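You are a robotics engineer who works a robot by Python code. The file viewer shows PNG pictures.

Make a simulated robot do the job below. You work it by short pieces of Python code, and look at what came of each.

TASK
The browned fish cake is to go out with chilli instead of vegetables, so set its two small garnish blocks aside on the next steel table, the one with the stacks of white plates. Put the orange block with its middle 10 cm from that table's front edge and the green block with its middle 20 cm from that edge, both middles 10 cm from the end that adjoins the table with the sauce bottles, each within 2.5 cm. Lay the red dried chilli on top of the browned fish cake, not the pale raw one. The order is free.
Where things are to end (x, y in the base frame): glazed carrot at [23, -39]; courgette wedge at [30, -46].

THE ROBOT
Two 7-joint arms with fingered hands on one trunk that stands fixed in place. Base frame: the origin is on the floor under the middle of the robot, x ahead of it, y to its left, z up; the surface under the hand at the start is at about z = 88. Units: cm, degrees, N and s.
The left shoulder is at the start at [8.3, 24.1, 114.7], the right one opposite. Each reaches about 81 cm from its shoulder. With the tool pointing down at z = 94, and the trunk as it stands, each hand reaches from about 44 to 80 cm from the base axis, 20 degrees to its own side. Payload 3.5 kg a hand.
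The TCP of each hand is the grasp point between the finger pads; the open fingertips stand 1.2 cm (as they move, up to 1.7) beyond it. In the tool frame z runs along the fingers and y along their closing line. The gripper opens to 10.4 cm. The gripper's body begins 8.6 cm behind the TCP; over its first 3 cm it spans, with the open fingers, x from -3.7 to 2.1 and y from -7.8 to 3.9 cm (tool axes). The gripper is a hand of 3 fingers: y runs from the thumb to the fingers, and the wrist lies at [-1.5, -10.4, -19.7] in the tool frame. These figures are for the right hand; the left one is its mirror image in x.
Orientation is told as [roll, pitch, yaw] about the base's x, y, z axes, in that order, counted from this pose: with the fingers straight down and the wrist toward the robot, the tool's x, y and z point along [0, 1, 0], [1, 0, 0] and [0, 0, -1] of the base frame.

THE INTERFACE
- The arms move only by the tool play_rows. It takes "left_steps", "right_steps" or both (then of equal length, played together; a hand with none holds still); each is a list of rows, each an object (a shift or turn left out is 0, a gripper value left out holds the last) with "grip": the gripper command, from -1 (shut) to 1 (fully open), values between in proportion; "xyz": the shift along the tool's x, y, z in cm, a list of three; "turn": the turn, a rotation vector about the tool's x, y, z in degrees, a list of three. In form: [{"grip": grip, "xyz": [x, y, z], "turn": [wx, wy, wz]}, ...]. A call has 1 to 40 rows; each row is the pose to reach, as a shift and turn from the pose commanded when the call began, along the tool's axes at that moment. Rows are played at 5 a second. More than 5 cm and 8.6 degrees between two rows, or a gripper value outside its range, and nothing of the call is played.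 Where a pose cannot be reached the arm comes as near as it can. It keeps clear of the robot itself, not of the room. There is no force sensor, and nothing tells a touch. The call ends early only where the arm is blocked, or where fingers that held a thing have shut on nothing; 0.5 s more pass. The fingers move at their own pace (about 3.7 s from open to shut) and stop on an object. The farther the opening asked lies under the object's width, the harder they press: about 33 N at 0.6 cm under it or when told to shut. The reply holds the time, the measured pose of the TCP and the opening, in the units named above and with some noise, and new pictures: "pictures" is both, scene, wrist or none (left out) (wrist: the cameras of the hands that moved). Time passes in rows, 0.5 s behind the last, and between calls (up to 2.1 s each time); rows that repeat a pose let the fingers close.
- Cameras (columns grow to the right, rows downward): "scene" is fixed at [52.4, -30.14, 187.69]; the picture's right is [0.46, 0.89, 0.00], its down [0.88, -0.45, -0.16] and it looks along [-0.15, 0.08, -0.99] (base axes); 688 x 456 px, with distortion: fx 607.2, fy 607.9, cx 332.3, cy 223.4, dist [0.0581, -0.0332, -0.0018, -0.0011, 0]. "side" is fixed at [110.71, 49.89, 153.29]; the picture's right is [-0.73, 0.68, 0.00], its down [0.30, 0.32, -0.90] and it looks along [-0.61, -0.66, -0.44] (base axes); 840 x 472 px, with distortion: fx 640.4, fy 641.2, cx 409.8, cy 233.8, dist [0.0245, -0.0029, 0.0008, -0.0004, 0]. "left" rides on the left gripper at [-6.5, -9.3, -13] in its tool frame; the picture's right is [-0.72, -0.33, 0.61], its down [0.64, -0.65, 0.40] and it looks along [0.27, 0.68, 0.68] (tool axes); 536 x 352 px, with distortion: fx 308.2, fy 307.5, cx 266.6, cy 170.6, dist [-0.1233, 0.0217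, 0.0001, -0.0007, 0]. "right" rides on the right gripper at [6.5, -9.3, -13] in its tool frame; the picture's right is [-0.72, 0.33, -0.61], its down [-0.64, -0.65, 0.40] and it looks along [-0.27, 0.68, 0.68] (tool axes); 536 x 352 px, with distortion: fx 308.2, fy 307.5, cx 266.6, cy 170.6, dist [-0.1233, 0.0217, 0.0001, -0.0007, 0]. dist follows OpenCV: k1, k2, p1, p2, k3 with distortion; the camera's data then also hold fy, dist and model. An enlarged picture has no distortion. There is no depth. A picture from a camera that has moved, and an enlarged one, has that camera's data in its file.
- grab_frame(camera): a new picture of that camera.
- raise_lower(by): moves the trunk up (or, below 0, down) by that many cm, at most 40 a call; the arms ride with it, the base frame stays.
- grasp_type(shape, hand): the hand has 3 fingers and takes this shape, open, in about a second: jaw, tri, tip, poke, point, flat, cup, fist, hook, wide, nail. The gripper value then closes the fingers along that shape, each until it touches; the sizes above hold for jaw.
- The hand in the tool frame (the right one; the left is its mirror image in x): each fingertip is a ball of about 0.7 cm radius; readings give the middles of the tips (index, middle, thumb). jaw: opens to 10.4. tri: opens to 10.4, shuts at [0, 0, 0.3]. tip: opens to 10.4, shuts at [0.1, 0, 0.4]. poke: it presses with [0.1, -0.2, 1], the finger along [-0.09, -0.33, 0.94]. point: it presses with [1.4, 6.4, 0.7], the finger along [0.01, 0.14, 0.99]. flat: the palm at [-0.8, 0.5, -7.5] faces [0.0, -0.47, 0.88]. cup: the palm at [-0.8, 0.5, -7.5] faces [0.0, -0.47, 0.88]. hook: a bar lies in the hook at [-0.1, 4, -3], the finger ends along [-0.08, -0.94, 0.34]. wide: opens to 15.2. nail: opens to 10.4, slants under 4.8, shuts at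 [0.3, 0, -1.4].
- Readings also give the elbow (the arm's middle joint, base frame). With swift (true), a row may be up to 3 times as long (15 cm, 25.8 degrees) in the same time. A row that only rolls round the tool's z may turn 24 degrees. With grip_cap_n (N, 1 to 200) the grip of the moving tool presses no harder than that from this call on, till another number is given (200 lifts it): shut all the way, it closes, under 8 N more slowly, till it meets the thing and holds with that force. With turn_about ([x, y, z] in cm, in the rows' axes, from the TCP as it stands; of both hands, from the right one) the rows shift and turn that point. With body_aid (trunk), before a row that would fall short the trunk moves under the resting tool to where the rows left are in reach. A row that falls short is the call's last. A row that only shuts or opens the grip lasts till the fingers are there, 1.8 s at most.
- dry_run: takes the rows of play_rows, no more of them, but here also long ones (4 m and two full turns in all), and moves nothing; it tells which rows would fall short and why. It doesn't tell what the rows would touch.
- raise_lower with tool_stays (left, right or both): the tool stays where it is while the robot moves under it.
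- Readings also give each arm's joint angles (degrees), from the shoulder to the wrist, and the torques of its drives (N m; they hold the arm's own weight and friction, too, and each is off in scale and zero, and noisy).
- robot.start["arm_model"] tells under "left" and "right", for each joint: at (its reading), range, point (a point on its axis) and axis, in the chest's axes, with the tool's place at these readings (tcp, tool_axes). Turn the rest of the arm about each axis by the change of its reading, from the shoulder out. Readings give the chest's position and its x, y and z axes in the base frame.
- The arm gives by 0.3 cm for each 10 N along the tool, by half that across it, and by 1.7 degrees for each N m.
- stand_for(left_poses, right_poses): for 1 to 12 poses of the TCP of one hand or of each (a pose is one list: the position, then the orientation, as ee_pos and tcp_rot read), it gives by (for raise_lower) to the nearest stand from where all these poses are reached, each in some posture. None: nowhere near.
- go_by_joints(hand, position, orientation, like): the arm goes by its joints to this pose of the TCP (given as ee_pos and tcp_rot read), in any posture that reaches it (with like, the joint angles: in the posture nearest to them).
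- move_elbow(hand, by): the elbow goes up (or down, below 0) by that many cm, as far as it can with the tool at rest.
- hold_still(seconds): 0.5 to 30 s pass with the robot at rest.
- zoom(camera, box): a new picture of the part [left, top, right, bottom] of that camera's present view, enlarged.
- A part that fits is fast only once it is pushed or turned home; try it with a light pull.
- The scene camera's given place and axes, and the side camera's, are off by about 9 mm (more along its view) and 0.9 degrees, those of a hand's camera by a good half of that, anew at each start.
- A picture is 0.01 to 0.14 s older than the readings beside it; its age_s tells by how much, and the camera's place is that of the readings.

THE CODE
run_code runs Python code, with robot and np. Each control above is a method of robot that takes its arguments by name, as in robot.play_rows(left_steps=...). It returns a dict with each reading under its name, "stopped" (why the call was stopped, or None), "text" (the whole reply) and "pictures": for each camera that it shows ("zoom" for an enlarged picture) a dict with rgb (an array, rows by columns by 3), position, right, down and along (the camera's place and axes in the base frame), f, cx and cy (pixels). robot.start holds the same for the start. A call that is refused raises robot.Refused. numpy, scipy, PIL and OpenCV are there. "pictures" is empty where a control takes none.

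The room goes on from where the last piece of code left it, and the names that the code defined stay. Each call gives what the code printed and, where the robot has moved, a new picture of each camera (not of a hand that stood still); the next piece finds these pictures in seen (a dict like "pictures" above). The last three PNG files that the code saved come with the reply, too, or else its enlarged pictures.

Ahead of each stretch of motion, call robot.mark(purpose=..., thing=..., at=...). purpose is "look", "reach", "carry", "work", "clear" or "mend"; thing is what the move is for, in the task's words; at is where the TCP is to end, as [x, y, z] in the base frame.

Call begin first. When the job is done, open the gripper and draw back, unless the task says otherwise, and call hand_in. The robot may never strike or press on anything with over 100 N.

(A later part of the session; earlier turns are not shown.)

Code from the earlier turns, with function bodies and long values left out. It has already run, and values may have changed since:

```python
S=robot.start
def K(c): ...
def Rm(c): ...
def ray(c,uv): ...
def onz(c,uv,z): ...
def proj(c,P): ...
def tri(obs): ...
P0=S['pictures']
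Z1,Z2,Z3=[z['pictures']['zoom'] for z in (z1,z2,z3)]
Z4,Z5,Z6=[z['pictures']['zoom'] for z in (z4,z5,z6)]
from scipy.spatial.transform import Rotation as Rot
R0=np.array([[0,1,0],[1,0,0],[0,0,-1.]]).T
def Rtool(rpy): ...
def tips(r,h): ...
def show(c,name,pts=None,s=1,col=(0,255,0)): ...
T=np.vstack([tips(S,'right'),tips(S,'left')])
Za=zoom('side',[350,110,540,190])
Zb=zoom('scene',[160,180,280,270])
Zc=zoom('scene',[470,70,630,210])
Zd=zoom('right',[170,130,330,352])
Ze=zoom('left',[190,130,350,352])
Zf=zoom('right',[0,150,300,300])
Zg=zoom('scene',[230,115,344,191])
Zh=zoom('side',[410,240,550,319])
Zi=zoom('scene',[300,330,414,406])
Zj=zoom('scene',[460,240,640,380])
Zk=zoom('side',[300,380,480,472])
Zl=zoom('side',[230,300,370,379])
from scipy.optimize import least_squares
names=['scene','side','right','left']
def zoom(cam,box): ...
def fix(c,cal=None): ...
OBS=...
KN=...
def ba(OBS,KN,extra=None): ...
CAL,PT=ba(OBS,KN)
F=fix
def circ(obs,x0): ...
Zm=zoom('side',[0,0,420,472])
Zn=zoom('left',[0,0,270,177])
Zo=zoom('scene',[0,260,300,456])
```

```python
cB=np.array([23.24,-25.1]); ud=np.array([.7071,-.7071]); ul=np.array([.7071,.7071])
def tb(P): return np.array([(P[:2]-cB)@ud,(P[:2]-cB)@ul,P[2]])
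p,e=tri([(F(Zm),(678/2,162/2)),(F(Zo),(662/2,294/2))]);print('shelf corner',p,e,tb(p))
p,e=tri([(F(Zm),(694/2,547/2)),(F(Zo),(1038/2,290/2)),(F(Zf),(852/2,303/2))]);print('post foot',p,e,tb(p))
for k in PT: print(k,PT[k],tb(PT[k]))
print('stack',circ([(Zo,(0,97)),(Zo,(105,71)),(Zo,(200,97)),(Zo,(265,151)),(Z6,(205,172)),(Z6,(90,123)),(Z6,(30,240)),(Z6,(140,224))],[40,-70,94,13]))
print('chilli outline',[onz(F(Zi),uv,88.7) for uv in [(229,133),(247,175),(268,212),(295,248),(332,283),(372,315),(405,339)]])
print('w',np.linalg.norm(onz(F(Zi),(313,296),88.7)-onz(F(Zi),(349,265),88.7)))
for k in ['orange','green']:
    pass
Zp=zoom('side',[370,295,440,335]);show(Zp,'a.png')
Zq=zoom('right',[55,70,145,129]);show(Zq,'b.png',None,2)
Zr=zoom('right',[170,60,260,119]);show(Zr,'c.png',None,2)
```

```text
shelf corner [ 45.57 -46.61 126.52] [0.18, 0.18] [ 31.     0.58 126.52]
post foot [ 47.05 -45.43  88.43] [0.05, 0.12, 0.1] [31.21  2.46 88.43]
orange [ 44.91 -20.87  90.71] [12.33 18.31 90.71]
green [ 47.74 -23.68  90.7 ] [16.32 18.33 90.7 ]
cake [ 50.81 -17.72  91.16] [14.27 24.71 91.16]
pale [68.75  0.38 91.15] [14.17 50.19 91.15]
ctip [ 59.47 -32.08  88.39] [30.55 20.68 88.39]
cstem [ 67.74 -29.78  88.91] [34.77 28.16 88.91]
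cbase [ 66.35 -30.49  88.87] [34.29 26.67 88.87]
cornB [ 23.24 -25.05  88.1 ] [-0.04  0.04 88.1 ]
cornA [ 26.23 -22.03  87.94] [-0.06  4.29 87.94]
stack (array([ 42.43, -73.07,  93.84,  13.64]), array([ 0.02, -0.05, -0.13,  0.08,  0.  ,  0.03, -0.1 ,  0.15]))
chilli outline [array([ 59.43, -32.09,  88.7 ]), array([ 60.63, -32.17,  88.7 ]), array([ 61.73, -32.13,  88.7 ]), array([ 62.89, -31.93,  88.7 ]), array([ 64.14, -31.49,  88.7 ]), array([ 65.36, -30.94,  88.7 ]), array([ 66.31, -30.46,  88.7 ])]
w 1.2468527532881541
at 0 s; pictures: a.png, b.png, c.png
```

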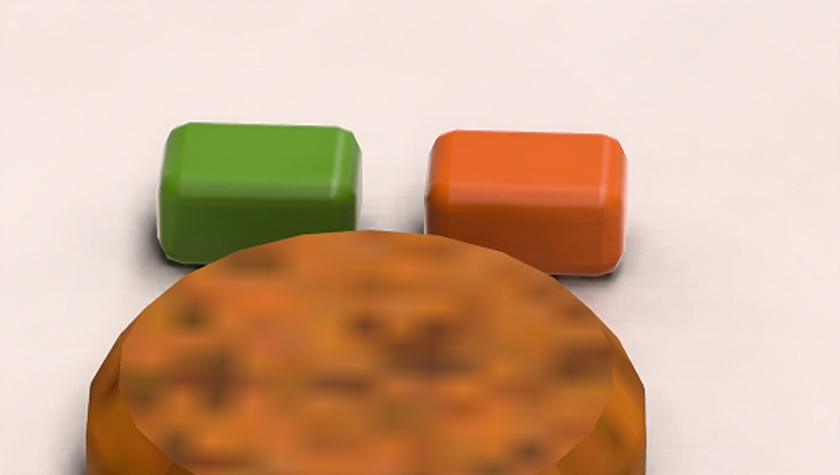

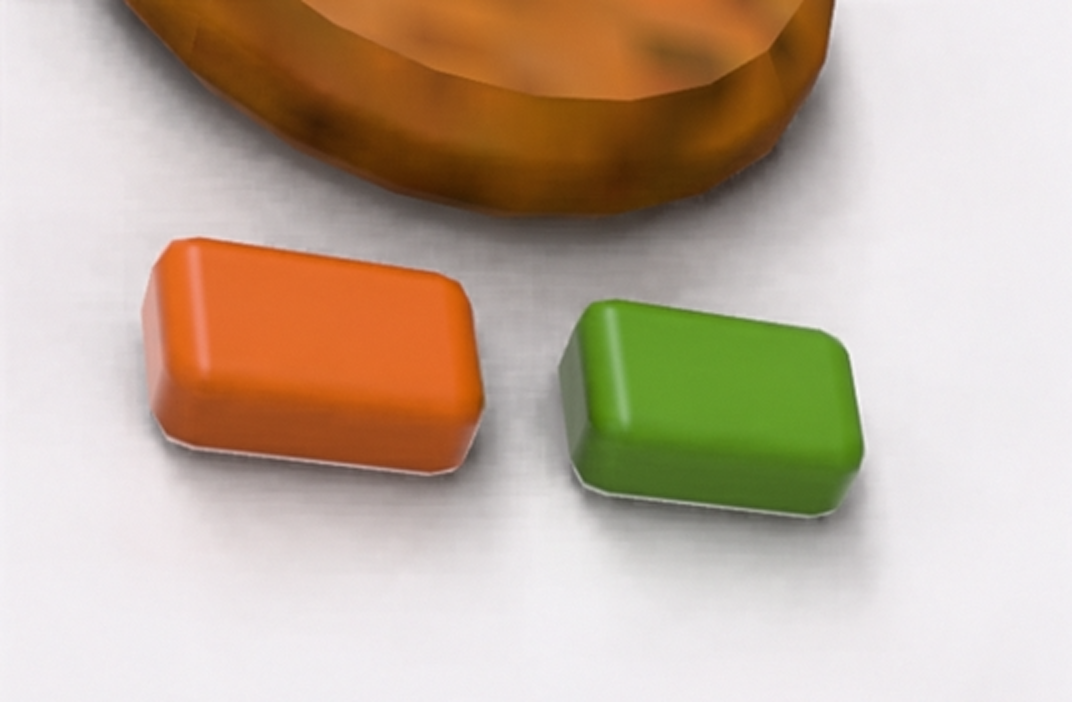

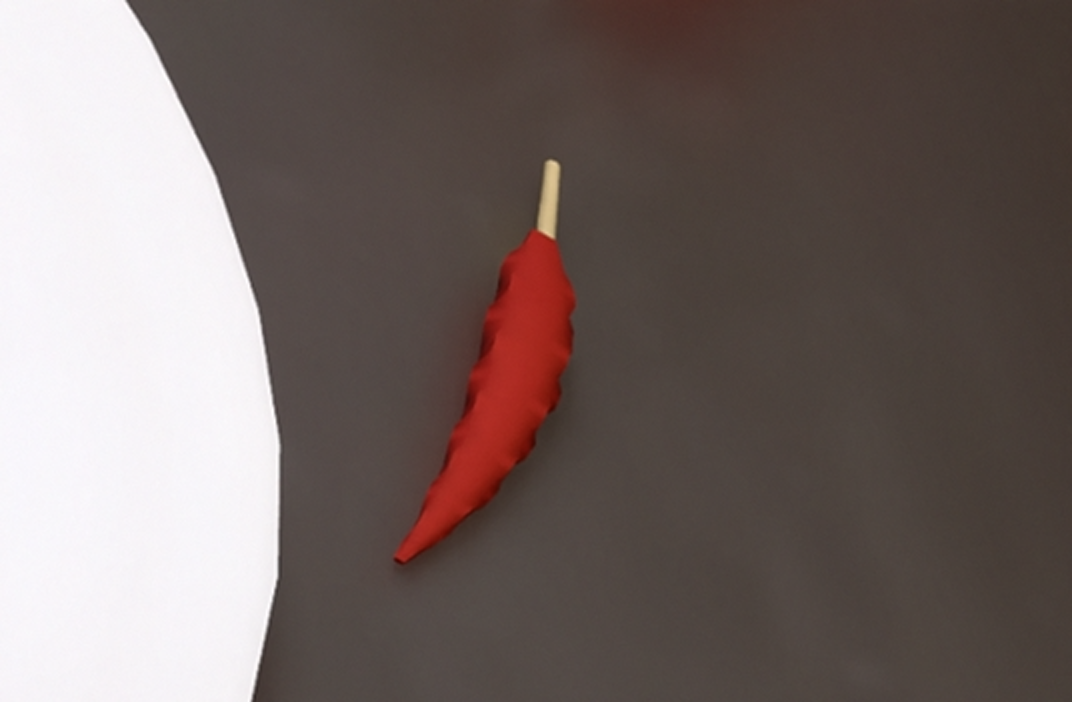

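```python
CMD={'p':np.array(S['right_ee_pos'],float),'R':Rtool([0,0,0])}
def rows_for(poses,cmd=None):
    cmd=cmd or CMD; rows=[]
    for p,R,g in poses:
        r={'xyz':[float(v) for v in cmd['R'].T@(np.array(p)-cmd['p'])],'turn':[float(v) for v in Rot.from_matrix(cmd['R'].T@R).as_rotvec(degrees=True)]}
        if g is not None: r['grip']=float(g)
        rows.append(r)
    return rows
Y=lambda y:Rtool([0,0,y])
pl=[([44.85,-20.89,96],Y(46),None),([44.85,-20.89,90.3],Y(46),None),([44.85,-20.89,96],Y(46),None),([23.2,-39.2,95],Y(46),None),([23.2,-39.2,89.3],Y(46),None),([23.2,-39.2,95],Y(46),None),
([47.7,-23.7,96],Y(46),None),([47.7,-23.7,90.3],Y(46),None),([47.7,-23.7,96],Y(46),None),([30.3,-46.3,95],Y(46),None),([30.3,-46.3,89.3],Y(46),None),([30.3,-46.3,96],Y(46),None),([48,-30,98],Y(-10),None),([63.8,-31.6,95],Y(-70),None),([63.8,-31.6,87.5],Y(-70),None),([63.8,-31.6,95],Y(-70),None),([50.8,-17.7,95],Y(-50),None),([50.8,-17.7,91],Y(-50),None)]
r=robot.dry_run(right_steps=rows_for(pl));print(r)
print(robot.stand_for(right_poses=[[44.85,-20.89,90.3,0,0,46],[23.2,-39.2,89.3,0,0,46],[30.3,-46.3,89.3,0,0,46],[63.8,-31.6,87.5,0,0,-70],[50.8,-17.7,91,0,0,-50]]))
```

```text
{'stopped': None, 'text': 'right hand would fall short: row 14, 15, 16, 17, 18 (row 14: joint 1, 2 at its end (1 is at the shoulder); short by 1.0 cm and 4.0 degrees; another posture of the arm reaches the last pose; with body_aid the robot looks for a place from which the rows are in reach)\nright fingertips at the last pose, as now bent (base frame): [[54.9, -21.8, 90.6], [53.7, -23.0, 90.5], [46.9, -13.2, 90.7]]', 'right hand would fall short': 'row 14, 15, 16, 17, 18 (row 14: joint 1, 2 at its end (1 is at the shoulder); short by 1.0 cm and 4.0 degrees; another posture of the arm reaches the last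 pose; with body_aid the robot looks for a place from which the rows are in reach)', 'right fingertips at the last pose, as now bent (base frame)': [[54.9, -21.8, 90.6], [53.7, -23.0, 90.5], [46.9, -13.2, 90.7]], 'pictures': {}}
{'stopped': None, 'text': 'by: -10.0', 'by': -10.0, 'pictures': {}}
at 0 s; pictures: scene, side
```

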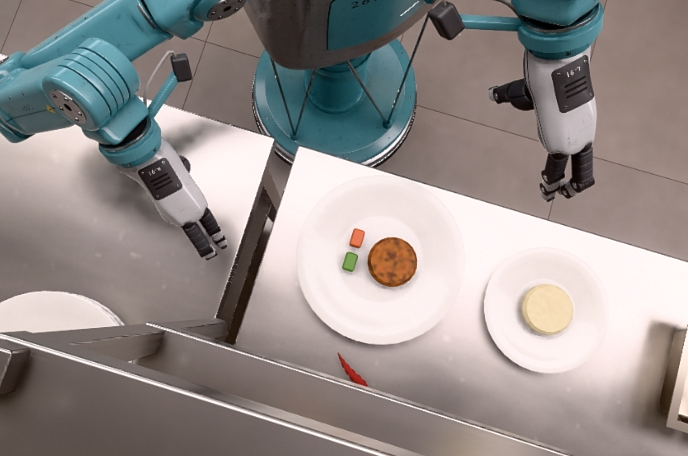

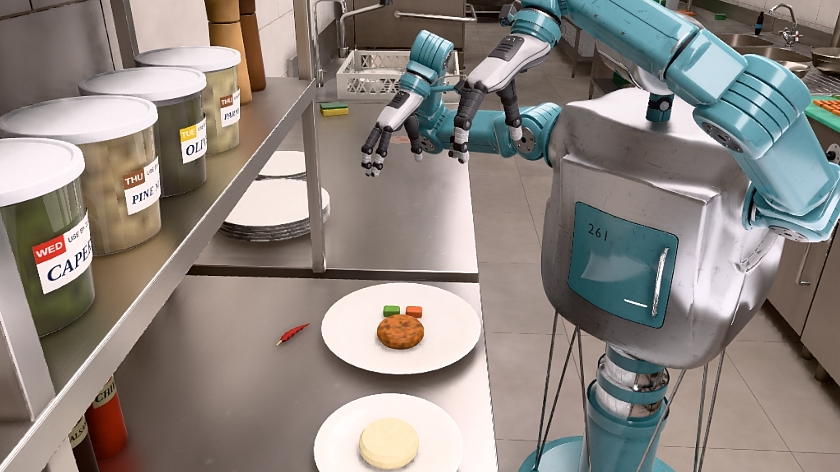

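```python
AM=S['arm_model']
def fk(h,q,r=S):
    m=AM[h];C=np.array(r['chest axes']).T;c0=np.array(r['chest position'])
    R=np.eye(3);t=np.zeros(3);pts=[]
    for i in range(7):
        p=np.array(m['point'][i]);a=np.array(m['axis'][i]);a=a/np.linalg.norm(a)
        pts.append(R@p+t)
        Ri=Rot.from_rotvec(a*np.radians(q[i]-m['at'][i])).as_matrix()
        t=t+R@(p-Ri@p);R=R@Ri
    tcp=R@np.array(m['tcp'])+t;Rt=R@np.array(m['tool_axes']).T
    return C@tcp+c0,C@Rt,np.array(pts)@C.T+c0
print(fk('right',S['right_joint angles']))
rng=np.random.default_rng(0)
def iks(h,p,R,r=S,n=25):
    lim=np.array(AM[h]['range']);out=[]
    for i in range(n):
        q0=rng.uniform(lim[:,0],lim[:,1]) if i else np.array(r[h+'_joint angles'])
        def f(q):
            a,b,_=fk(h,q,r);return np.r_[a-p,Rot.from_matrix(b@R.T).as_rotvec()*20]
        s=least_squares(f,q0,bounds=(lim[:,0],lim[:,1]),max_nfev=60)
        if s.cost<1e-3: out.append((s.x,fk(h,s.x,r)[2][3]))
    return out
for y in [-72,-60,-50,90,100,108]:
    o=iks('right',np.array([63.8,-31.6,87.8]),Y(y),n=12)
    print(y,len(o))
    for q,e in o[:6]: print('   ',q.round(0),e.round(0))
    print(robot.stand_for(right_poses=[[63.8,-31.6,87.8,0,0,y]])['text'],robot.stand_for(left_poses=[[63.8,-31.6,87.8,0,0,y]])['text'])
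```

```text
(array([ 33.03, -39.19, 109.66]), array([[-0.,  1.,  0.],
       [ 1.,  0., -0.],
       [-0.,  0., -1.]]), array([[  8.35, -17.33, 114.7 ],
       [  8.35, -24.03, 114.7 ],
       [  8.02, -32.74, 112.24],
       [  9.03, -53.72, 108.67],
       [ 14.22, -51.15, 116.02],
       [ 22.59, -40.68, 129.39],
       [ 25.9 , -40.67, 125.  ]]))
-72 7
    [  76.   27.  -60.   68.   26. -106.   97.] [ 35. -35. 105.]
    [ 114.   23. -133.   68.   82.  -76.  119.] [ 37. -34. 119.]
    [  77.   27.  -60.   68. -153.  106.  -82.] [ 35. -35. 105.]
    [ 65. -22.  33.  68. -70. -85.  48.] [ 33. -14. 100.]
    [  97.   30.  -99.   68. -123.   93.  -68.] [ 36. -37. 113.]
    [  82.   29.  -70.   68. -145.  103.  -78.] [ 35. -36. 107.]
by: -10.0 by: None
-60 5
    [  72.   30.  -54.   75.   22. -102.   86.] [ 33. -37. 103.]
    [ 95.  35. -96.  75.  52. -89. 104.] [ 35. -39. 112.]
    [ 121.  -23.  147.   75.    8.   27. -115.] [ 36. -14. 123.]
    [ 60. -19.  27.  75. -59. -84.  35.] [ 32. -15.  98.]
    [ 61. -21.  30.  75. -60. -83.  34.] [ 32. -15.  99.]
by: -10.0 by: None
-50 6
    [ 75.  36. -62.  80.  30. -95.  84.] [ 32. -40. 105.]
    [ 68.  32. -51.  80.  22. -98.  77.] [ 32. -38. 102.]
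    [  80.   37.  -70.   80. -144.   93.  -93.] [ 33. -40. 107.]
    [ 68.  32. -49.  80.  21. -98.  77.] [ 32. -38. 102.]
    [ 123.  -22.  147.   80. -160.  -19.   45.] [ 36. -14. 123.]
    [ 75.  36. -63.  80.  31. -95.  84.] [ 32. -40. 105.]
by: -10.0 by: None
90 0
by: -20.0 by: None
100 0
by: -20.0 by: None
108 0
by: None by: None
at 0 s; pictures: scene, side
```

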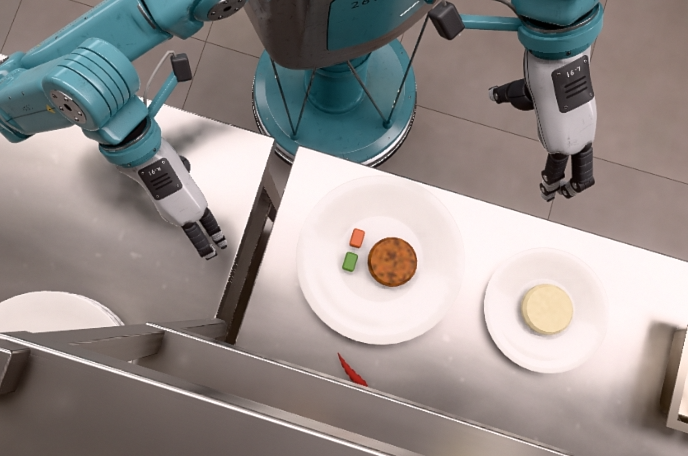

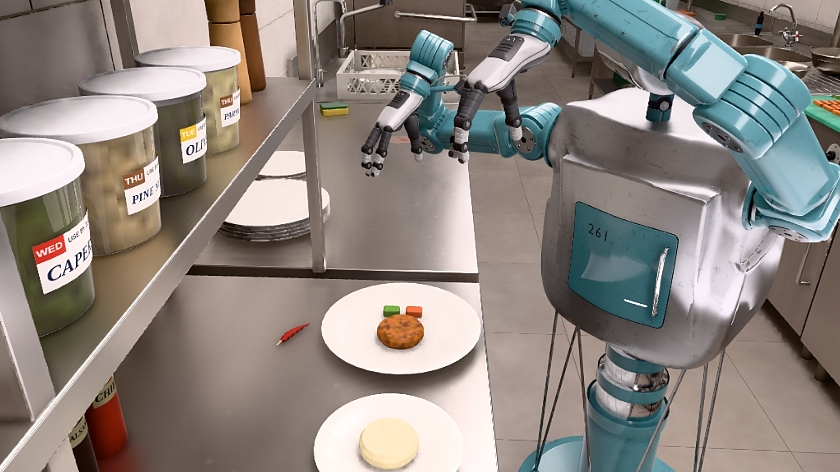

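```python
def seq_or(y=46,yp=46): return [([44.85,-20.89,96],Y(y),None),([44.85,-20.89,90.3],Y(y),None),([44.85,-20.89,96],Y(y),None),([23.2,-39.2,95],Y(yp),None),([23.2,-39.2,89.3],Y(yp),None),([23.2,-39.2,95],Y(yp),None)]
def seq_gr(y=46,yp=46): return [([47.7,-23.7,96],Y(y),None),([47.7,-23.7,90.3],Y(y),None),([47.7,-23.7,96],Y(y),None),([30.3,-46.3,95],Y(yp),None),([30.3,-46.3,89.3],Y(yp),None),([30.3,-46.3,96],Y(yp),None)]
def seq_ch(y=-72,yp=-50): return [([48,-30,98],Y(-10),None),([63.8,-31.6,95],Y(y),None),([63.8,-31.6,87.5],Y(y),None),([63.8,-31.6,95],Y(y),None),([50.8,-17.7,95],Y(yp),None),([50.8,-17.7,91],Y(yp),None),([50.8,-17.7,96],Y(yp),None)]
for n,pl in [('ch',seq_ch()),('ch gr or',seq_ch()+seq_gr()+seq_or()),('gr ch',seq_gr()+seq_ch()),('or ch',seq_or()+seq_ch()),('or70 gr ch',seq_or(46,70)+seq_gr()+seq_ch()),('or60 gr ch',seq_or(46,60)+seq_gr()+seq_ch())]:
    print(n,robot.dry_run(right_steps=rows_for(pl))['text'])
```

```text
ch right hand would fall short: row 2, 3, 4, 5, 6, 7 (row 2: joint 1, 2 at its end (1 is at the shoulder); short by 1.3 cm and 5.0 degrees; another posture of the arm reaches the last pose; with body_aid the robot looks for a place from which the rows are in reach)
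right fingertips at the last pose, as now bent (base frame): [[54.9, -21.8, 95.6], [53.7, -22.9, 95.5], [46.9, -13.2, 95.7]]
ch gr or right hand would fall short: row 2, 3, 4, 5, 6, 7 (row 2: joint 1, 2 at its end (1 is at the shoulder); short by 1.3 cm and 5.0 degrees; another posture of the arm reaches the last pose; with body_aid the robot looks for a place from which the rows are in reach)
right fingertips at the last pose, as now bent (base frame): [[26.8, -34.7, 94.7], [28.1, -35.8, 94.6], [19.1, -43.5, 94.8]]
gr ch right hand would fall short: row 8, 9, 10, 11, 12, 13 (row 8: joint 1, 2 at its end (1 is at the shoulder); short by 1.3 cm and 5.0 degrees; another posture of the arm reaches the last pose; with body_aid the robot looks for a place from which the rows are in reach)
right fingertips at the last pose, as now bent (base frame): [[54.9, -21.8, 95.6], [53.7, -22.9, 95.5], [46.9, -13.2, 95.7]]
or ch right hand would fall short: row 8, 9, 10, 11, 12, 13 (row 8: joint 1, 2 at its end (1 is at the shoulder); short by 1.3 cm and 5.0 degrees; another posture of the arm reaches the last pose; with body_aid the robot looks for a place from which the rows are in reach)
right fingertips at the last pose, as now bent (base frame): [[54.9, -21.8, 95.6], [53.7, -22.9, 95.5], [46.9, -13.2, 95.7]]
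or70 gr ch right hand would fall short: row 14, 15, 16, 17, 18, 19 (row 14: joint 1, 2 at its end (1 is at the shoulder); short by 1.3 cm and 5.0 degrees; another posture of the arm reaches the last pose; with body_aid the robot looks for a place from which the rows are in reach)
right fingertips at the last pose, as now bent (base frame): [[54.9, -21.8, 95.6], [53.7, -22.9, 95.5], [46.9, -13.2, 95.7]]
or60 gr ch right hand would fall short: row 14, 15, 16, 17, 18, 19 (row 14: joint 1, 2 at its end (1 is at the shoulder); short by 1.3 cm and 5.0 degrees; another posture of the arm reaches the last pose; with body_aid the robot looks for a place from which the rows are in reach)
right fingertips at the last pose, as now bent (base frame): [[54.9, -21.8, 95.6], [53.7, -22.9, 95.5], [46.9, -13.2, 95.7]]
at 0 s; pictures: scene, side
```

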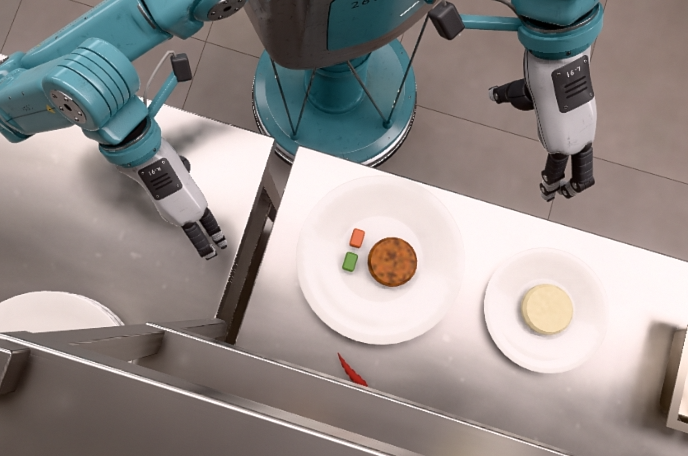

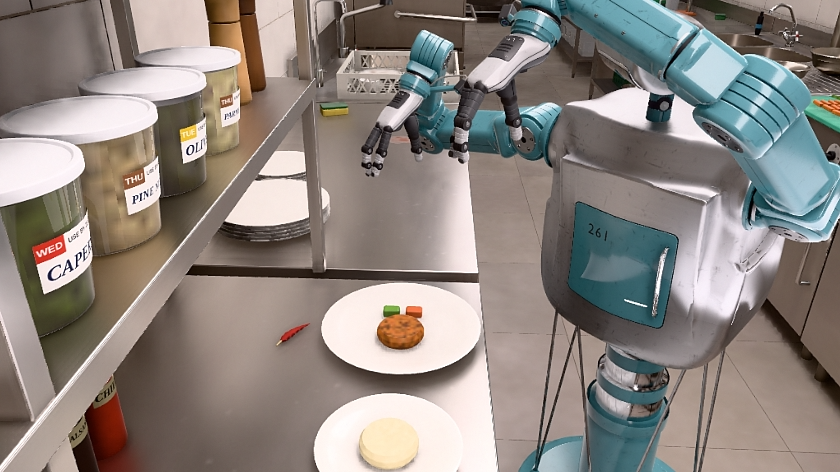

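```python
from scipy.spatial.transform import Slerp
def sim(pl,q=None,cmd=None,r=S,verbose=True):
    cmd=cmd or CMD
    q=np.array(q if q is not None else r['right_joint angles'],float);p0,Ra=cmd['p'],cmd['R'];lim=np.array(AM['right']['range'])
    for p,R,g in pl:
        p=np.array(p,float);n=int(max(np.linalg.norm(p-p0)/2,np.degrees(Rot.from_matrix(Ra.T@R).magnitude())/5,1))
        sl=Slerp([0,1],Rot.from_matrix([Ra,R]))
        for t in np.linspace(0,1,n+1)[1:]:
            pt=p0+(p-p0)*t;Rt=sl(t).as_matrix()
            for it in range(3):
                def f(q):
                    a,b,_=fk('right',q,r);return np.r_[a-pt,Rot.from_matrix(b@Rt.T).as_rotvec()*30]
                e=f(q);J=np.array([(f(q+np.eye(7)[i]*.01)-e)/.01 for i in range(7)]).T
                q=np.clip(q-np.linalg.pinv(J)@e,lim[:,0],lim[:,1])
        p0,Ra=p,R
        if verbose: print(p,q.round(0),fk('right',q,r)[2][3].round(0),round(np.linalg.norm(f(q)),1))
    return q
for n,pre in [('direct',[]),('fwd',[([44,-27,108],Y(25),None)]),('fwd2',[([44.85,-22,106],Y(40),None)]),('fwd3',[([44,-33,109],Y(30),None)])]:
    pl=pre+seq_or()+seq_gr()+seq_ch()
    print(n,robot.dry_run(right_steps=rows_for(pl))['text'].split('\n')[0])
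    sim(pl)
```

```text
direct right hand would fall short: row 14, 15, 16, 17, 18, 19 (row 14: joint 1, 2 at its end (1 is at the shoulder); short by 1.3 cm and 5.0 degrees; another posture of the arm reaches the last pose; with body_aid the robot looks for a place from which the rows are in reach)
[ 44.85 -20.89  96.  ] [-32. 121.  35. 128.  92. -31.  16.] [ 21. -49. 126.] 0.0
[ 44.85 -20.89  90.3 ] [-41. 123.  32. 127.  75. -24.  27.] [ 24. -48. 124.] 0.0
[ 44.85 -20.89  96.  ] [-29. 123.  32. 128.  93. -29.  15.] [ 21. -49. 127.] 0.0
[ 23.2 -39.2  95. ] [ -24.   38.   72.  140.  102. -105.  -33.] [ -3. -45.  96.] 0.0
[ 23.2 -39.2  89.3] [ -26.   29.   64.  139.   92. -102.  -43.] [ -5. -41.  94.] 0.0
[ 23.2 -39.2  95. ] [ -24.   38.   72.  140.  102. -106.  -33.] [ -3. -45.  96.] 0.0
[ 47.7 -23.7  96. ] [-43. 115.  48. 120.  97. -39.   3.] [ 21. -51. 122.] 0.0
[ 47.7 -23.7  90.3] [-50. 117.  45. 119.  88. -31.   7.] [ 23. -50. 120.] 0.0
[ 47.7 -23.7  96. ] [-43. 115.  48. 120.  97. -39.   3.] [ 21. -50. 122.] 0.0
[ 30.3 -46.3  95. ] [-35.  56.  67. 119. 103. -89. -44.] [ -1. -51. 104.] 0.0
[ 30.3 -46.3  89.3] [-36.  52.  59. 117.  98. -82. -50.] [ -2. -49. 102.] 0.0
[ 30.3 -46.3  96. ] [-35.  57.  69. 119. 104. -90. -42.] [ -1. -51. 104.] 0.0
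[ 48. -30.  98.] [-40. 112.  51. 130.  64. -68.  77.] [ 20. -51. 122.] 0.0
[ 63.8 -31.6  95. ] [-63. 147.  58.  71.  78. -87. 114.] [ 34. -38. 121.] 5.4
[ 63.8 -31.6  87.5] [-66. 147.  57.  70.  74. -82. 119.] [ 35. -38. 120.] 8.2
[ 63.8 -31.6  95. ] [-65. 147.  62.  71.  75. -89. 113.] [ 34. -38. 120.] 4.6
[ 50.8 -17.7  95. ] [-63. 147.  71. 113.  71. -99. 131.] [ 34. -38. 121.] 2.7
[ 50.8 -17.7  91. ] [-66. 147.  68. 112.  67. -97. 133.] [ 35. -38. 120.] 3.9
[ 50.8 -17.7  96. ] [ -64.  147.   73.  112.   71. -101.  130.] [ 34. -38. 121.] 2.2
fwd right hand would fall short: row 15, 16, 17, 18, 19, 20 (row 15: joint 1, 2 at its end (1 is at the shoulder); short by 1.3 cm and 5.0 degrees; another posture of the arm reaches the last pose; with body_aid the robot looks for a place from which the rows are in reach)
[ 44. -27. 108.] [-12. 109.  43. 127.  99. -60.  27.] [ 15. -52. 125.] 0.0
[ 44.85 -20.89  96.  ] [-35. 119.  39. 128.  91. -34.  16.] [ 21. -50. 124.] 0.0
[ 44.85 -20.89  90.3 ] [-44. 121.  36. 127.  75. -27.  25.] [ 23. -49. 123.] 0.0
[ 44.85 -20.89  96.  ] [-33. 120.  37. 128.  91. -33.  16.] [ 21. -49. 125.] 0.0
[ 23.2 -39.2  95. ] [ -29.   39.   73.  140.  103. -101.  -34.] [ -5. -45.  97.] 0.0
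[ 23.2 -39.2  89.3] [-30.  31.  64. 139.  93. -98. -44.] [ -6. -42.  95.] 0.0
[ 23.2 -39.2  95. ] [ -28.   39.   73.  140.  103. -102.  -34.] [ -5. -45.  97.] 0.0
[ 47.7 -23.7  96. ] [-30. 123.  30. 120. 106. -29.  -1.] [ 22. -49. 127.] 0.0
[ 47.7 -23.7  90.3] [-37. 126.  25. 119.  96. -18.   6.] [ 24. -48. 126.] 0.0
[ 47.7 -23.7  96. ] [-29. 123.  29. 120. 107. -28.  -1.] [ 22. -48. 127.] 0.0
[ 30.3 -46.3  95. ] [ -17.   51.   61.  119.   97. -102.  -41.] [  2. -49.  99.] 0.0
[ 30.3 -46.3  89.3] [-19.  45.  55. 117.  90. -97. -49.] [  0. -47.  97.] 0.0
[ 30.3 -46.3  96. ] [ -16.   52.   62.  119.   98. -102.  -40.] [  2. -49.  99.] 0.0
[ 48. -30.  98.] [-21. 124.  26. 130.  66. -54.  84.] [ 20. -48. 129.] 0.0
[ 63.8 -31.6  95. ] [-59. 147.  50.  72.  84. -83. 115.] [ 34. -39. 122.] 7.3
[ 63.8 -31.6  87.5] [-66. 147.  55.  70.  75. -80. 119.] [ 35. -38. 119.] 8.0
[ 63.8 -31.6  95. ] [-64. 147.  62.  71.  75. -89. 113.] [ 34. -38. 120.] 4.7
[ 50.8 -17.7  95. ] [-63. 147.  70. 113.  71. -99. 131.] [ 34. -38. 122.] 2.7
[ 50.8 -17.7  91. ] [-66. 147.  68. 112.  67. -97. 133.] [ 35. -38. 120.] 3.8
[ 50.8 -17.7  96. ] [ -64.  147.   73.  112.   71. -101.  130.] [ 34. -38. 121.] 2.2
fwd2 right hand would fall short: row 15, 16, 17, 18, 19, 20 (row 15: joint 1, 2 at its end (1 is at the shoulder); short by 1.4 cm and 5.0 degrees; another posture of the arm reaches the last pose; with body_aid the robot looks for a place from which the rows are in reach)
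[ 44.85 -22.   106.  ] [-21. 118.  44. 125. 106. -48.  14.] [ 18. -50. 127.] 0.0
[ 44.85 -20.89  96.  ] [-34. 120.  38. 128.  91. -33.  16.] [ 21. -49. 125.] 0.0
[ 44.85 -20.89  90.3 ] [-43. 122.  35. 127.  75. -26.  26.] [ 23. -49. 123.] 0.0
[ 44.85 -20.89  96.  ] [-32. 121.  35. 128.  92. -32.  16.] [ 21. -49. 126.] 0.0
[ 23.2 -39.2  95. ] [ -27.   38.   72.  140.  103. -103.  -33.] [ -4. -45.  97.] 0.0
[ 23.2 -39.2  89.3] [-28.  30.  64. 139.  92. -99. -44.] [ -6. -41.  95.] 0.0
[ 23.2 -39.2  95. ] [ -26.   38.   72.  140.  103. -103.  -33.] [ -4. -45.  97.] 0.0
[ 47.7 -23.7  96. ] [-29. 124.  28. 120. 107. -27.  -2.] [ 22. -48. 127.] 0.0
[ 47.7 -23.7  90.3] [-36. 128.  23. 119.  97. -16.   5.] [ 24. -47. 126.] 0.0
[ 47.7 -23.7  96. ] [-29. 124.  28. 120. 108. -27.  -2.] [ 22. -48. 127.] 0.0
[ 30.3 -46.3  95. ] [ -15.   50.   60.  119.   96. -103.  -41.] [  2. -49.  98.] 0.0
[ 30.3 -46.3  89.3] [-17.  44.  55. 117.  89. -99. -49.] [  1. -47.  96.] 0.0
[ 30.3 -46.3  96. ] [ -14.   51.   61.  119.   97. -104.  -40.] [  3. -49.  99.] 0.0
[ 48. -30.  98.] [-20. 125.  25. 130.  66. -53.  85.] [ 20. -48. 129.] 0.0
[ 63.8 -31.6  95. ] [-59. 147.  50.  72.  84. -83. 115.] [ 34. -39. 122.] 7.4
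[ 63.8 -31.6  87.5] [-66. 147.  55.  70.  75. -80. 119.] [ 35. -38. 119.] 8.0
[ 63.8 -31.6  95. ] [-64. 147.  62.  71.  75. -89. 113.] [ 34. -38. 120.] 4.7
[ 50.8 -17.7  95. ] [-63. 147.  70. 113.  71. -99. 131.] [ 34. -38. 122.] 2.7
[ 50.8 -17.7  91. ] [-66. 147.  68. 112.  67. -97. 133.] [ 35. -38. 120.] 3.8
[ 50.8 -17.7  96. ] [ -64.  147.   73.  112.   71. -101.  130.] [ 34. -38. 121.] 2.2
fwd3 right hand would fall short: row 15, 16, 17, 18, 19, 20 (row 15: joint 1, 2 at its end (1 is at the shoulder); short by 1.4 cm and 5.0 degrees; another posture of the arm reaches the last pose; with body_aid the robot looks for a place from which the rows are in reach)
[ 44. -33. 109.] [ -7. 100.  40. 119. 106. -67.   7.] [ 13. -53. 121.] 0.0
[ 44.85 -20.89  96.  ] [-33. 120.  36. 128.  91. -32.  16.] [ 21. -49. 125.] 0.0
[ 44.85 -20.89  90.3 ] [-42. 122.  33. 127.  75. -25.  26.] [ 24. -49. 124.] 0.0
[ 44.85 -20.89  96.  ] [-31. 122.  34. 128.  92. -31.  16.] [ 21. -49. 126.] 0.0
[ 23.2 -39.2  95. ] [ -26.   38.   72.  140.  102. -104.  -33.] [ -4. -45.  96.] 0.0
[ 23.2 -39.2  89.3] [ -27.   30.   64.  139.   92. -101.  -44.] [ -6. -41.  94.] 0.0
[ 23.2 -39.2  95. ] [ -25.   38.   72.  140.  102. -104.  -33.] [ -4. -45.  96.] 0.0
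[ 47.7 -23.7  96. ] [-29. 124.  28. 120. 108. -27.  -2.] [ 22. -48. 127.] 0.0
[ 47.7 -23.7  90.3] [-36. 128.  23. 119.  98. -16.   5.] [ 24. -47. 126.] 0.0
[ 47.7 -23.7  96. ] [-28. 124.  27. 120. 108. -27.  -2.] [ 22. -48. 127.] 0.0
[ 30.3 -46.3  95. ] [ -14.   50.   60.  119.   96. -104.  -41.] [  3. -49.  98.] 0.0
[ 30.3 -46.3  89.3] [ -16.   43.   55.  117.   89. -100.  -49.] [  1. -46.  96.] 0.0
[ 30.3 -46.3  96. ] [ -13.   51.   61.  119.   97. -105.  -40.] [  3. -49.  98.] 0.0
[ 48. -30.  98.] [-21. 124.  26. 130.  66. -54.  84.] [ 20. -48. 129.] 0.0
[ 63.8 -31.6  95. ] [-59. 147.  50.  72.  84. -83. 115.] [ 34. -39. 122.] 7.3
[ 63.8 -31.6  87.5] [-66. 147.  55.  70.  75. -80. 119.] [ 35. -38. 119.] 8.0
[ 63.8 -31.6  95. ] [-64. 147.  62.  71.  75. -89. 113.] [ 34. -38. 120.] 4.7
[ 50.8 -17.7  95. ] [-63. 147.  70. 113.  71. -99. 131.] [ 34. -38. 122.] 2.7
[ 50.8 -17.7  91. ] [-66. 147.  68. 112.  67. -97. 133.] [ 35. -38. 120.] 3.8
[ 50.8 -17.7  96. ] [ -64.  147.   73.  112.   71. -101.  130.] [ 34. -38. 121.] 2.2
at 0 s; pictures: scene, side
```

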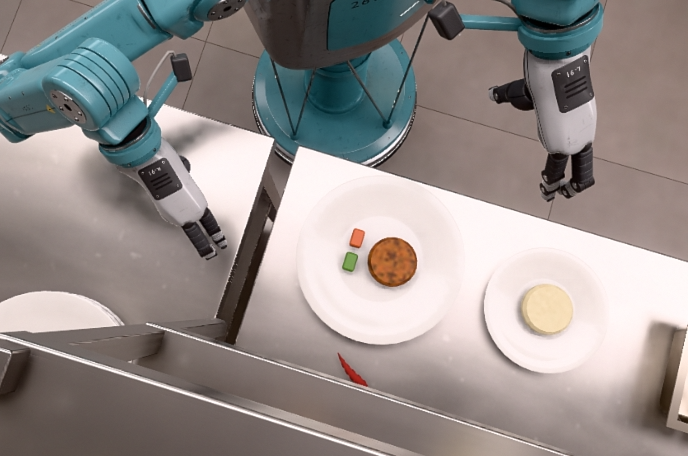

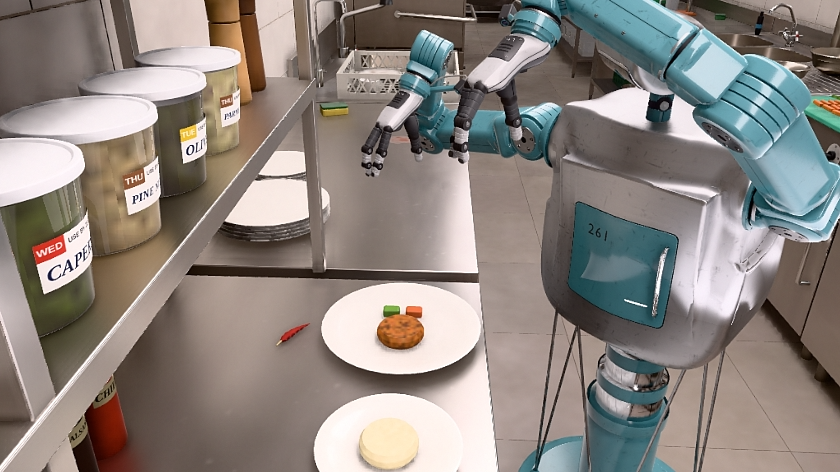

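```python
def jac(q,p,R,r=S):
    def f(q):
        a,b,_=fk('right',q,r);return np.r_[a-p,Rot.from_matrix(b@R.T).as_rotvec()*30]
    e=f(q);return e,np.array([(f(q+np.eye(7)[i]*.01)-e)/.01 for i in range(7)]).T
def solve(q,p,R,r=S):
    q=np.array(q,float)
    for i in range(30):
        e,J=jac(q,p,R,r)
        if np.linalg.norm(e)<1e-2:break
        d=np.linalg.pinv(J)@e; q=q-d*min(1,10/np.abs(d).max())
    return q
def selfm(q,p,R,r=S,step=18,n=12):
    p=np.array(p,float);q=solve(q,p,R,r);lim=np.array(AM['right']['range']);out=[q]
    for sg in (1,-1):
        qq=q.copy();pv=np.linalg.svd(jac(q,p,R,r)[1])[2][-1]*sg
        for i in range(n):
            v=np.linalg.svd(jac(qq,p,R,r)[1])[2][-1];v*=np.sign(v@pv);pv=v
            qq=solve(qq+v*step,p,R,r)
            if (qq<lim[:,0]).any() or (qq>lim[:,1]).any():break
            out=out+[qq] if sg>0 else [qq]+out
    for q in out: print('  ',q.round(0),fk('right',q,r)[2][3].round(0))
print('start');selfm(S['right_joint angles'],CMD['p'],CMD['R'])
print('or pick');selfm([-41,123,32,127,75,-24,27],[44.85,-20.89,90.3],Y(46))
print('or pick b');selfm([80,55,-60,127,70,-60,0],[44.85,-20.89,90.3],Y(46))
print('or place');selfm([-26,29,64,139,92,-102,-43],[23.2,-39.2,89.3],Y(46))
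print('gr place');selfm([-26,29,64,139,92,-102,-43],[30.3,-46.3,89.3],Y(46))
print('chilli');selfm([76,27,-60,68,26,-106,97],[63.8,-31.6,88.5],Y(-72))
```

```text
start
   [  16.   71.   49.  138.   91. -113.   36.] [ 11. -53. 107.]
   [   3.   74.   59.  138.   92. -107.   35.] [  9. -54. 109.]
   [ -11.   76.   70.  138.   93. -103.   35.] [  8. -54. 110.]
   [ -24.   77.   82.  138.   94. -100.   35.] [  6. -54. 111.]
   [-38.  77.  93. 138.  95. -96.  35.] [  5. -54. 112.]
   [-51.  76. 105. 138.  96. -93.  34.] [  4. -54. 113.]
   [-64.  75. 116. 138.  97. -89.  34.] [  3. -54. 114.]
or pick
   [-59. 114.  56. 127.  75. -37.  20.] [ 22. -51. 118.]
   [-49. 117.  44. 127.  75. -32.  23.] [ 23. -50. 121.]
   [-41. 123.  32. 127.  75. -24.  27.] [ 24. -48. 124.]
   [-35. 130.  23. 127.  72. -16.  34.] [ 25. -46. 127.]
   [-32. 136.  17. 127.  65. -10.  44.] [ 25. -45. 129.]
   [-30. 139.  14. 127.  54.  -7.  56.] [ 26. -43. 130.]
   [-30. 141.  13. 127.  42.  -6.  69.] [ 26. -43. 131.]
   [-29. 142.  12. 127.  30.  -5.  82.] [ 26. -42. 132.]
   [-29. 143.  11. 127.  17.  -4.  95.] [ 26. -42. 132.]
   [-29. 144.  10. 127.   5.  -4. 108.] [ 26. -41. 132.]
   [-29. 145.  10. 127.  -8.  -4. 121.] [ 26. -41. 132.]
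   [-29. 146.   9. 127. -20.  -4. 134.] [ 26. -41. 133.]
   [-28. 147.   8. 127. -33.  -5. 147.] [ 26. -40. 133.]
or pick b
   [  30.   14.    4.  127.   44. -113.  -21.] [ 21. -31.  88.]
   [  30.   24.   -2.  127.   52. -105.  -13.] [ 21. -36.  90.]
   [ 32.  35.  -9. 127.  58. -96.  -6.] [ 20. -41.  92.]
   [ 35.  45. -17. 127.  62. -87.  -1.] [ 20. -45.  96.]
   [ 40.  53. -27. 127.  66. -78.   4.] [ 20. -47.  99.]
   [ 48.  60. -38. 127.  68. -70.   7.] [ 20. -49. 103.]
   [ 57.  65. -50. 127.  70. -63.  10.] [ 21. -50. 106.]
   [ 68.  68. -63. 127.  72. -58.  12.] [ 21. -51. 108.]
   [ 79.  69. -76. 127.  73. -54.  14.] [ 21. -51. 111.]
   [ 91.  70. -89. 127.  73. -49.  15.] [ 21. -51. 113.]
   [ 102.   69. -102.  127.   74.  -45.   17.] [ 22. -51. 115.]
   [ 114.   68. -115.  127.   75.  -41.   19.] [ 22. -51. 117.]
   [ 124.   65. -128.  127.   75.  -36.   21.] [ 23. -50. 119.]
   [ 134.   61. -141.  127.   75.  -29.   24.] [ 23. -49. 122.]
or place
   [ -14.   24.   64.  139.   88. -114.  -44.] [ -1. -39.  90.]
   [ -26.   29.   64.  139.   92. -102.  -43.] [ -5. -41.  94.]
   [-38.  34.  65. 139.  95. -90. -44.] [ -8. -43.  98.]
   [-50.  39.  67. 139.  98. -78. -45.] [-10. -45. 103.]
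   [-63.  42.  70. 139. 102. -68. -48.] [-11. -46. 108.]
gr place
   [-55.  58.  66. 117. 106. -70. -52.] [ -4. -51. 108.]
   [-41.  54.  60. 117. 101. -78. -50.] [ -3. -50. 104.]
   [-29.  50.  57. 117.  95. -88. -49.] [ -2. -49. 100.]
   [-17.  44.  55. 117.  90. -98. -49.] [  1. -47.  96.]
   [  -6.   38.   55.  117.   84. -109.  -49.] [  4. -44.  93.]
chilli
   [ 67. -23.  36.  68. -72. -84.  47.] [ 33. -14. 101.]
   [ 63. -17.  24.  68. -62. -90.  49.] [ 33. -16.  99.]
   [ 61. -11.  13.  68. -52. -97.  53.] [ 33. -19.  98.]
   [  60.   -4.    3.   68.  -41. -102.   58.] [ 33. -22.  98.]
   [  60.    2.   -7.   68.  -30. -106.   64.] [ 33. -25.  98.]
   [  62.    8.  -17.   68.  -19. -109.   71.] [ 34. -28.  98.]
   [  64.   14.  -27.   68.   -7. -110.   77.] [ 34. -30.  99.]
   [  68.   19.  -38.   68.    4. -110.   84.] [ 34. -32. 101.]
   [  72.   23.  -48.   68.   16. -109.   91.] [ 34. -34. 103.]
   [  77.   27.  -60.   68.   26. -107.   97.] [ 35. -35. 105.]
   [  83.   29.  -71.   68.   36. -104.  103.] [ 35. -36. 107.]
   [  89.   30.  -83.   68.   46. -100.  107.] [ 35. -37. 110.]
   [ 96.  30. -96.  68.  55. -95. 111.] [ 36. -37. 112.]
   [ 103.   29. -108.   68.   64.  -89.  114.] [ 36. -36. 115.]
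   [ 109.   27. -121.   68.   73.  -83.  117.] [ 36. -35. 118.]
   [ 114.   23. -133.   68.   82.  -77.  118.] [ 37. -34. 120.]
   [ 119.   18. -144.   68.   92.  -70.  119.] [ 37. -32. 122.]
at 0 s; pictures: none, as the robot has not moved
```

```python
import itertools,time
t0=time.time()
ch=seq_ch()[1:]
for via in [([36,-38,98],0),([40,-34,100],-30),([42,-30,104],-40),([45,-30,106],0),([45,-30,98],46),([55,-28,98],46),([55,-28,106],20),([38,-38,106],0),([46,-30,98],-60),([40,-34,96],-45)]:
    pl=seq_or()+seq_gr()+[(via[0],Y(via[1]),None)]+ch
    print(via,robot.dry_run(right_steps=rows_for(pl))['text'].split('\n')[0][:170])
print(time.time()-t0)
qa=solve([57,65,-50,127,70,-63,10],np.array([44.85,-20.89,96]),Y(46));print(qa)
sim(seq_or()+seq_gr()+seq_ch(),q=qa,cmd={'p':np.array([44.85,-20.89,96]),'R':Y(46)})
q0=np.array(S['right_joint angles'])
def rpy(R): return Rot.from_matrix(R@R0.T).as_euler('xyz',degrees=True)
for t in np.linspace(0,1,7):
    a,b,c=fk('right',q0+(qa-q0)*t);print(a,rpy(b),c[3])
qc=solve([83,29,-71,68,36,-104,103],np.array([63.8,-31.6,95]),Y(-72));print(qc)
for t in np.linspace(0,1,7):
    a,b,c=fk('right',q0+(qc-q0)*t);print(a,rpy(b),c[3])
```

```text
([36, -38, 98], 0) right hand would fall short: row 14, 15, 16, 17, 18, 19 (row 14: joint 1, 2 at its end (1 is at the shoulder); short by 1.4 cm and 3.0 degrees; another posture of the arm
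([40, -34, 100], -30) right hand would fall short: row 13, 14, 15, 16, 17, 18, 19 (row 13: joint 4 at its end (1 is at the shoulder); short by 5.2 cm and 24.0 degrees; another posture of the a
([42, -30, 104], -40) right hand would fall short: row 13 (row 13: joint 4 at its end (1 is at the shoulder); short by 8.7 cm and 35.0 degrees; another posture of the arm reaches the last pose
([45, -30, 106], 0) right hand would fall short: row 14, 15, 16, 17, 18, 19 (row 14: joint 1, 2 at its end (1 is at the shoulder); short by 1.3 cm and 4.0 degrees; another posture of the arm
([45, -30, 98], 46) right hand would fall short: row 14, 15, 16, 17, 18, 19 (row 14: joint 1, 2 at its end (1 is at the shoulder); short by 1.1 cm and 6.0 degrees; another posture of the arm
([55, -28, 98], 46) right hand would fall short: row 14, 15, 16, 17, 18, 19 (row 14: joint 1, 2 at its end (1 is at the shoulder); short by 0.7 cm and 8.0 degrees; another posture of the arm
([55, -28, 106], 20) right hand would fall short: row 14, 15, 16, 17, 18, 19 (row 14: joint 1, 2 at its end (1 is at the shoulder); short by 1.2 cm and 7.0 degrees; another posture of the arm
([38, -38, 106], 0) right hand would fall short: row 14, 15, 16, 17, 18, 19 (row 14: joint 1, 2 at its end (1 is at the shoulder); short by 1.4 cm and 3.0 degrees; another posture of the arm
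([46, -30, 98], -60) right hand would fall short: row 14, 15, 16, 17, 18, 19 (row 14: joint 1, 2 at its end (1 is at the shoulder); short by 2.2 cm and 1.0 degrees; another posture of the arm
([40, -34, 96], -45) right hand would fall short: row 13, 14, 15, 16, 17, 18, 19 (row 13: joint 4 at its end (1 is at the shoulder); short by 7.1 cm and 41.0 degrees; another posture of the a
16.236122131347656
[ 64.85  64.05 -46.5  127.6   77.74 -71.15  11.13]
[ 44.85 -20.89  96.  ] [ 65.  64. -46. 128.  78. -71.  11.] [ 22. -50. 108.] 0.0
[ 44.85 -20.89  90.3 ] [ 57.  65. -50. 127.  70. -63.  10.] [ 21. -50. 106.] 0.0
[ 44.85 -20.89  96.  ] [ 65.  64. -46. 128.  78. -71.  11.] [ 22. -50. 108.] 0.0
[ 23.2 -39.2  95. ] [ 73. 137. -80. 140. 130. -46. -61.] [ -9. -47. 124.] 0.0
[ 23.2 -39.2  89.3] [ 71. 131. -92. 139. 123. -36. -64.] [ -7. -49. 123.] 0.0
[ 23.2 -39.2  95. ] [ 73. 137. -80. 140. 130. -46. -61.] [ -9. -47. 124.] 0.0
[ 47.7 -23.7  96. ] [ 60.  62. -38. 120.  80. -74.   2.] [ 22. -50. 106.] 0.0
[ 47.7 -23.7  90.3] [ 52.  62. -41. 119.  74. -66.  -0.] [ 20. -50. 104.] 0.0
[ 47.7 -23.7  96. ] [ 60.  62. -38. 120.  80. -74.   2.] [ 22. -50. 106.] 0.0
[ 30.3 -46.3  95. ] [ 60. 123. -69. 119. 139. -48. -69.] [ -2. -51. 124.] 0.0
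[ 30.3 -46.3  89.3] [ 60. 118. -78. 117. 137. -41. -74.] [ -0. -52. 123.] 0.0
[ 30.3 -46.3  96. ] [ 61. 123. -68. 119. 139. -50. -68.] [ -2. -51. 125.] 0.0
[ 48. -30.  98.] [-13. 147. -10. 131. 164.  12.  10.] [ 21. -41. 137.] 14.0
[ 63.8 -31.6  95. ] [-54. 147.  40.  73.  91. -77. 117.] [ 33. -39. 124.] 10.2
[ 63.8 -31.6  87.5] [-66. 147.  52.  70.  78. -79. 120.] [ 35. -39. 119.] 8.2
[ 63.8 -31.6  95. ] [-64. 147.  60.  71.  76. -88. 114.] [ 34. -38. 121.] 5.0
[ 50.8 -17.7  95. ] [-63. 147.  70. 113.  72. -98. 131.] [ 34. -38. 122.] 2.8
[ 50.8 -17.7  91. ] [-66. 147.  68. 112.  67. -96. 134.] [ 35. -38. 120.] 3.8
[ 50.8 -17.7  96. ] [ -64.  147.   73.  112.   72. -101.  130.] [ 34. -38. 121.] 2.2
[ 33.03 -39.19 109.66] [-0.13 -0.02  0.15] [  9.03 -53.72 108.67]
[ 35.92 -36.77 107.58] [2.46 0.16 7.46] [ 10.85 -53.36 107.52]
[ 38.59 -33.82 105.48] [ 4.19 -0.19 15.05] [ 12.92 -52.89 106.69]
[ 40.9  -30.49 103.35] [ 4.84 -0.74 22.8 ] [ 15.16 -52.32 106.24]
[ 42.73 -27.   101.11] [ 4.31 -1.13 30.64] [ 17.45 -51.66 106.23]
[ 44.04 -23.67  98.69] [ 2.65 -0.99 38.43] [ 19.7  -50.95 106.68]
[ 44.85 -20.89  96.  ] [ 0.    0.01 46.  ] [ 21.8  -50.24 107.61]
[  88.97   29.61  -69.37   69.97   38.32 -109.96   99.14]
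[ 33.03 -39.19 109.66] [-0.13 -0.02  0.15] [  9.03 -53.72 108.67]
[ 38.   -40.5  106.32] [ 16.19   7.24 -14.52] [ 11.83 -52.43 104.72]
[ 43.72 -39.39 101.68] [ 24.37  19.02 -24.98] [ 16.24 -50.37 101.97]
[ 49.42 -36.    97.  ] [ 22.58  29.14 -35.15] [ 21.64 -47.59 101.05]
[ 54.46 -32.06  93.4 ] [ 12.15  31.18 -48.48] [ 27.19 -44.23 102.25]
[ 59.03 -30.08  92.06] [  1.69  20.92 -61.66] [ 32.06 -40.48 105.48]
[ 63.8 -31.6  95. ] [ -0.  -0. -72.] [ 35.58 -36.59 110.35]
at 0 s; pictures: scene, side
```

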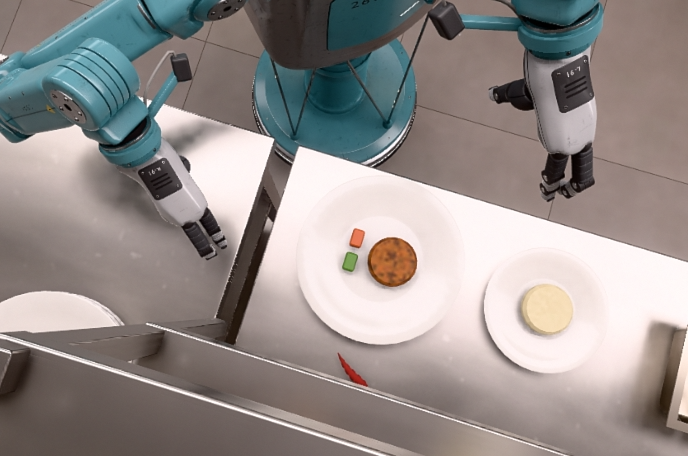

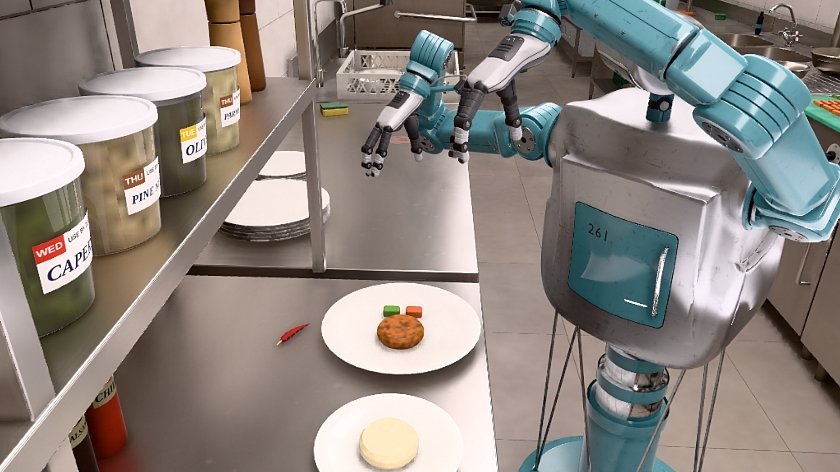

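```python
robot.mark(purpose='reach',thing='orange block (glazed carrot)',at=[44.85,-20.89,90.3])
r=robot.grasp_type(shape='tip',hand='right');print(r['text'])
Za2=zoom('side',[345,105,445,185]);show(F(Za2),'a.png',tips(r,'right'))
```

```text
time: 0.9
left_ee_pos: [47.08, -4.18, 125.73]
left_tcp_rot: [-0.1, 0.1, 0.0]
left_width: 10.38
left_shape: jaw
left_fingertips: [[-0.61, 5.73, 0.28], [1.09, 6.0, 0.35], [0.03, -5.87, 0.23]]
left_joint angles: [136.0, 1.3, -73.3, 74.6, -95.7, 105.7, -107.7]
left_joint torques: [11.15, 2.06, 3.96, -1.4, -0.61, -0.17, 0.05]
left_elbow: [32.19, 21.95, 133.17]
right_ee_pos: [33.0, -39.18, 109.66]
right_tcp_rot: [-0.1, -0.1, 0.2]
right_width: 10.31
right_shape: tip
right_fingertips: [[0.07, 5.85, 0.28], [-0.88, -0.26, -4.25], [-0.06, -5.89, 0.21]]
right_joint angles: [2.5, 74.1, 59.2, 137.7, 92.2, -107.3, 35.2]
right_joint torques: [3.47, 9.1, 3.54, -1.71, -0.22, 0.46, 0.05]
right_elbow: [9.07, -53.73, 108.66]
trunk travel left (down, up): [-24.4, 51.0]
chest position: [6.37, 0.02, 115.05]
chest axes: [[0.9843, 0.0, -0.1764], [0.0, 1.0, 0.0], [0.1764, 0.0, 0.9843]]
at 1 s; pictures: scene, side, a.png
```

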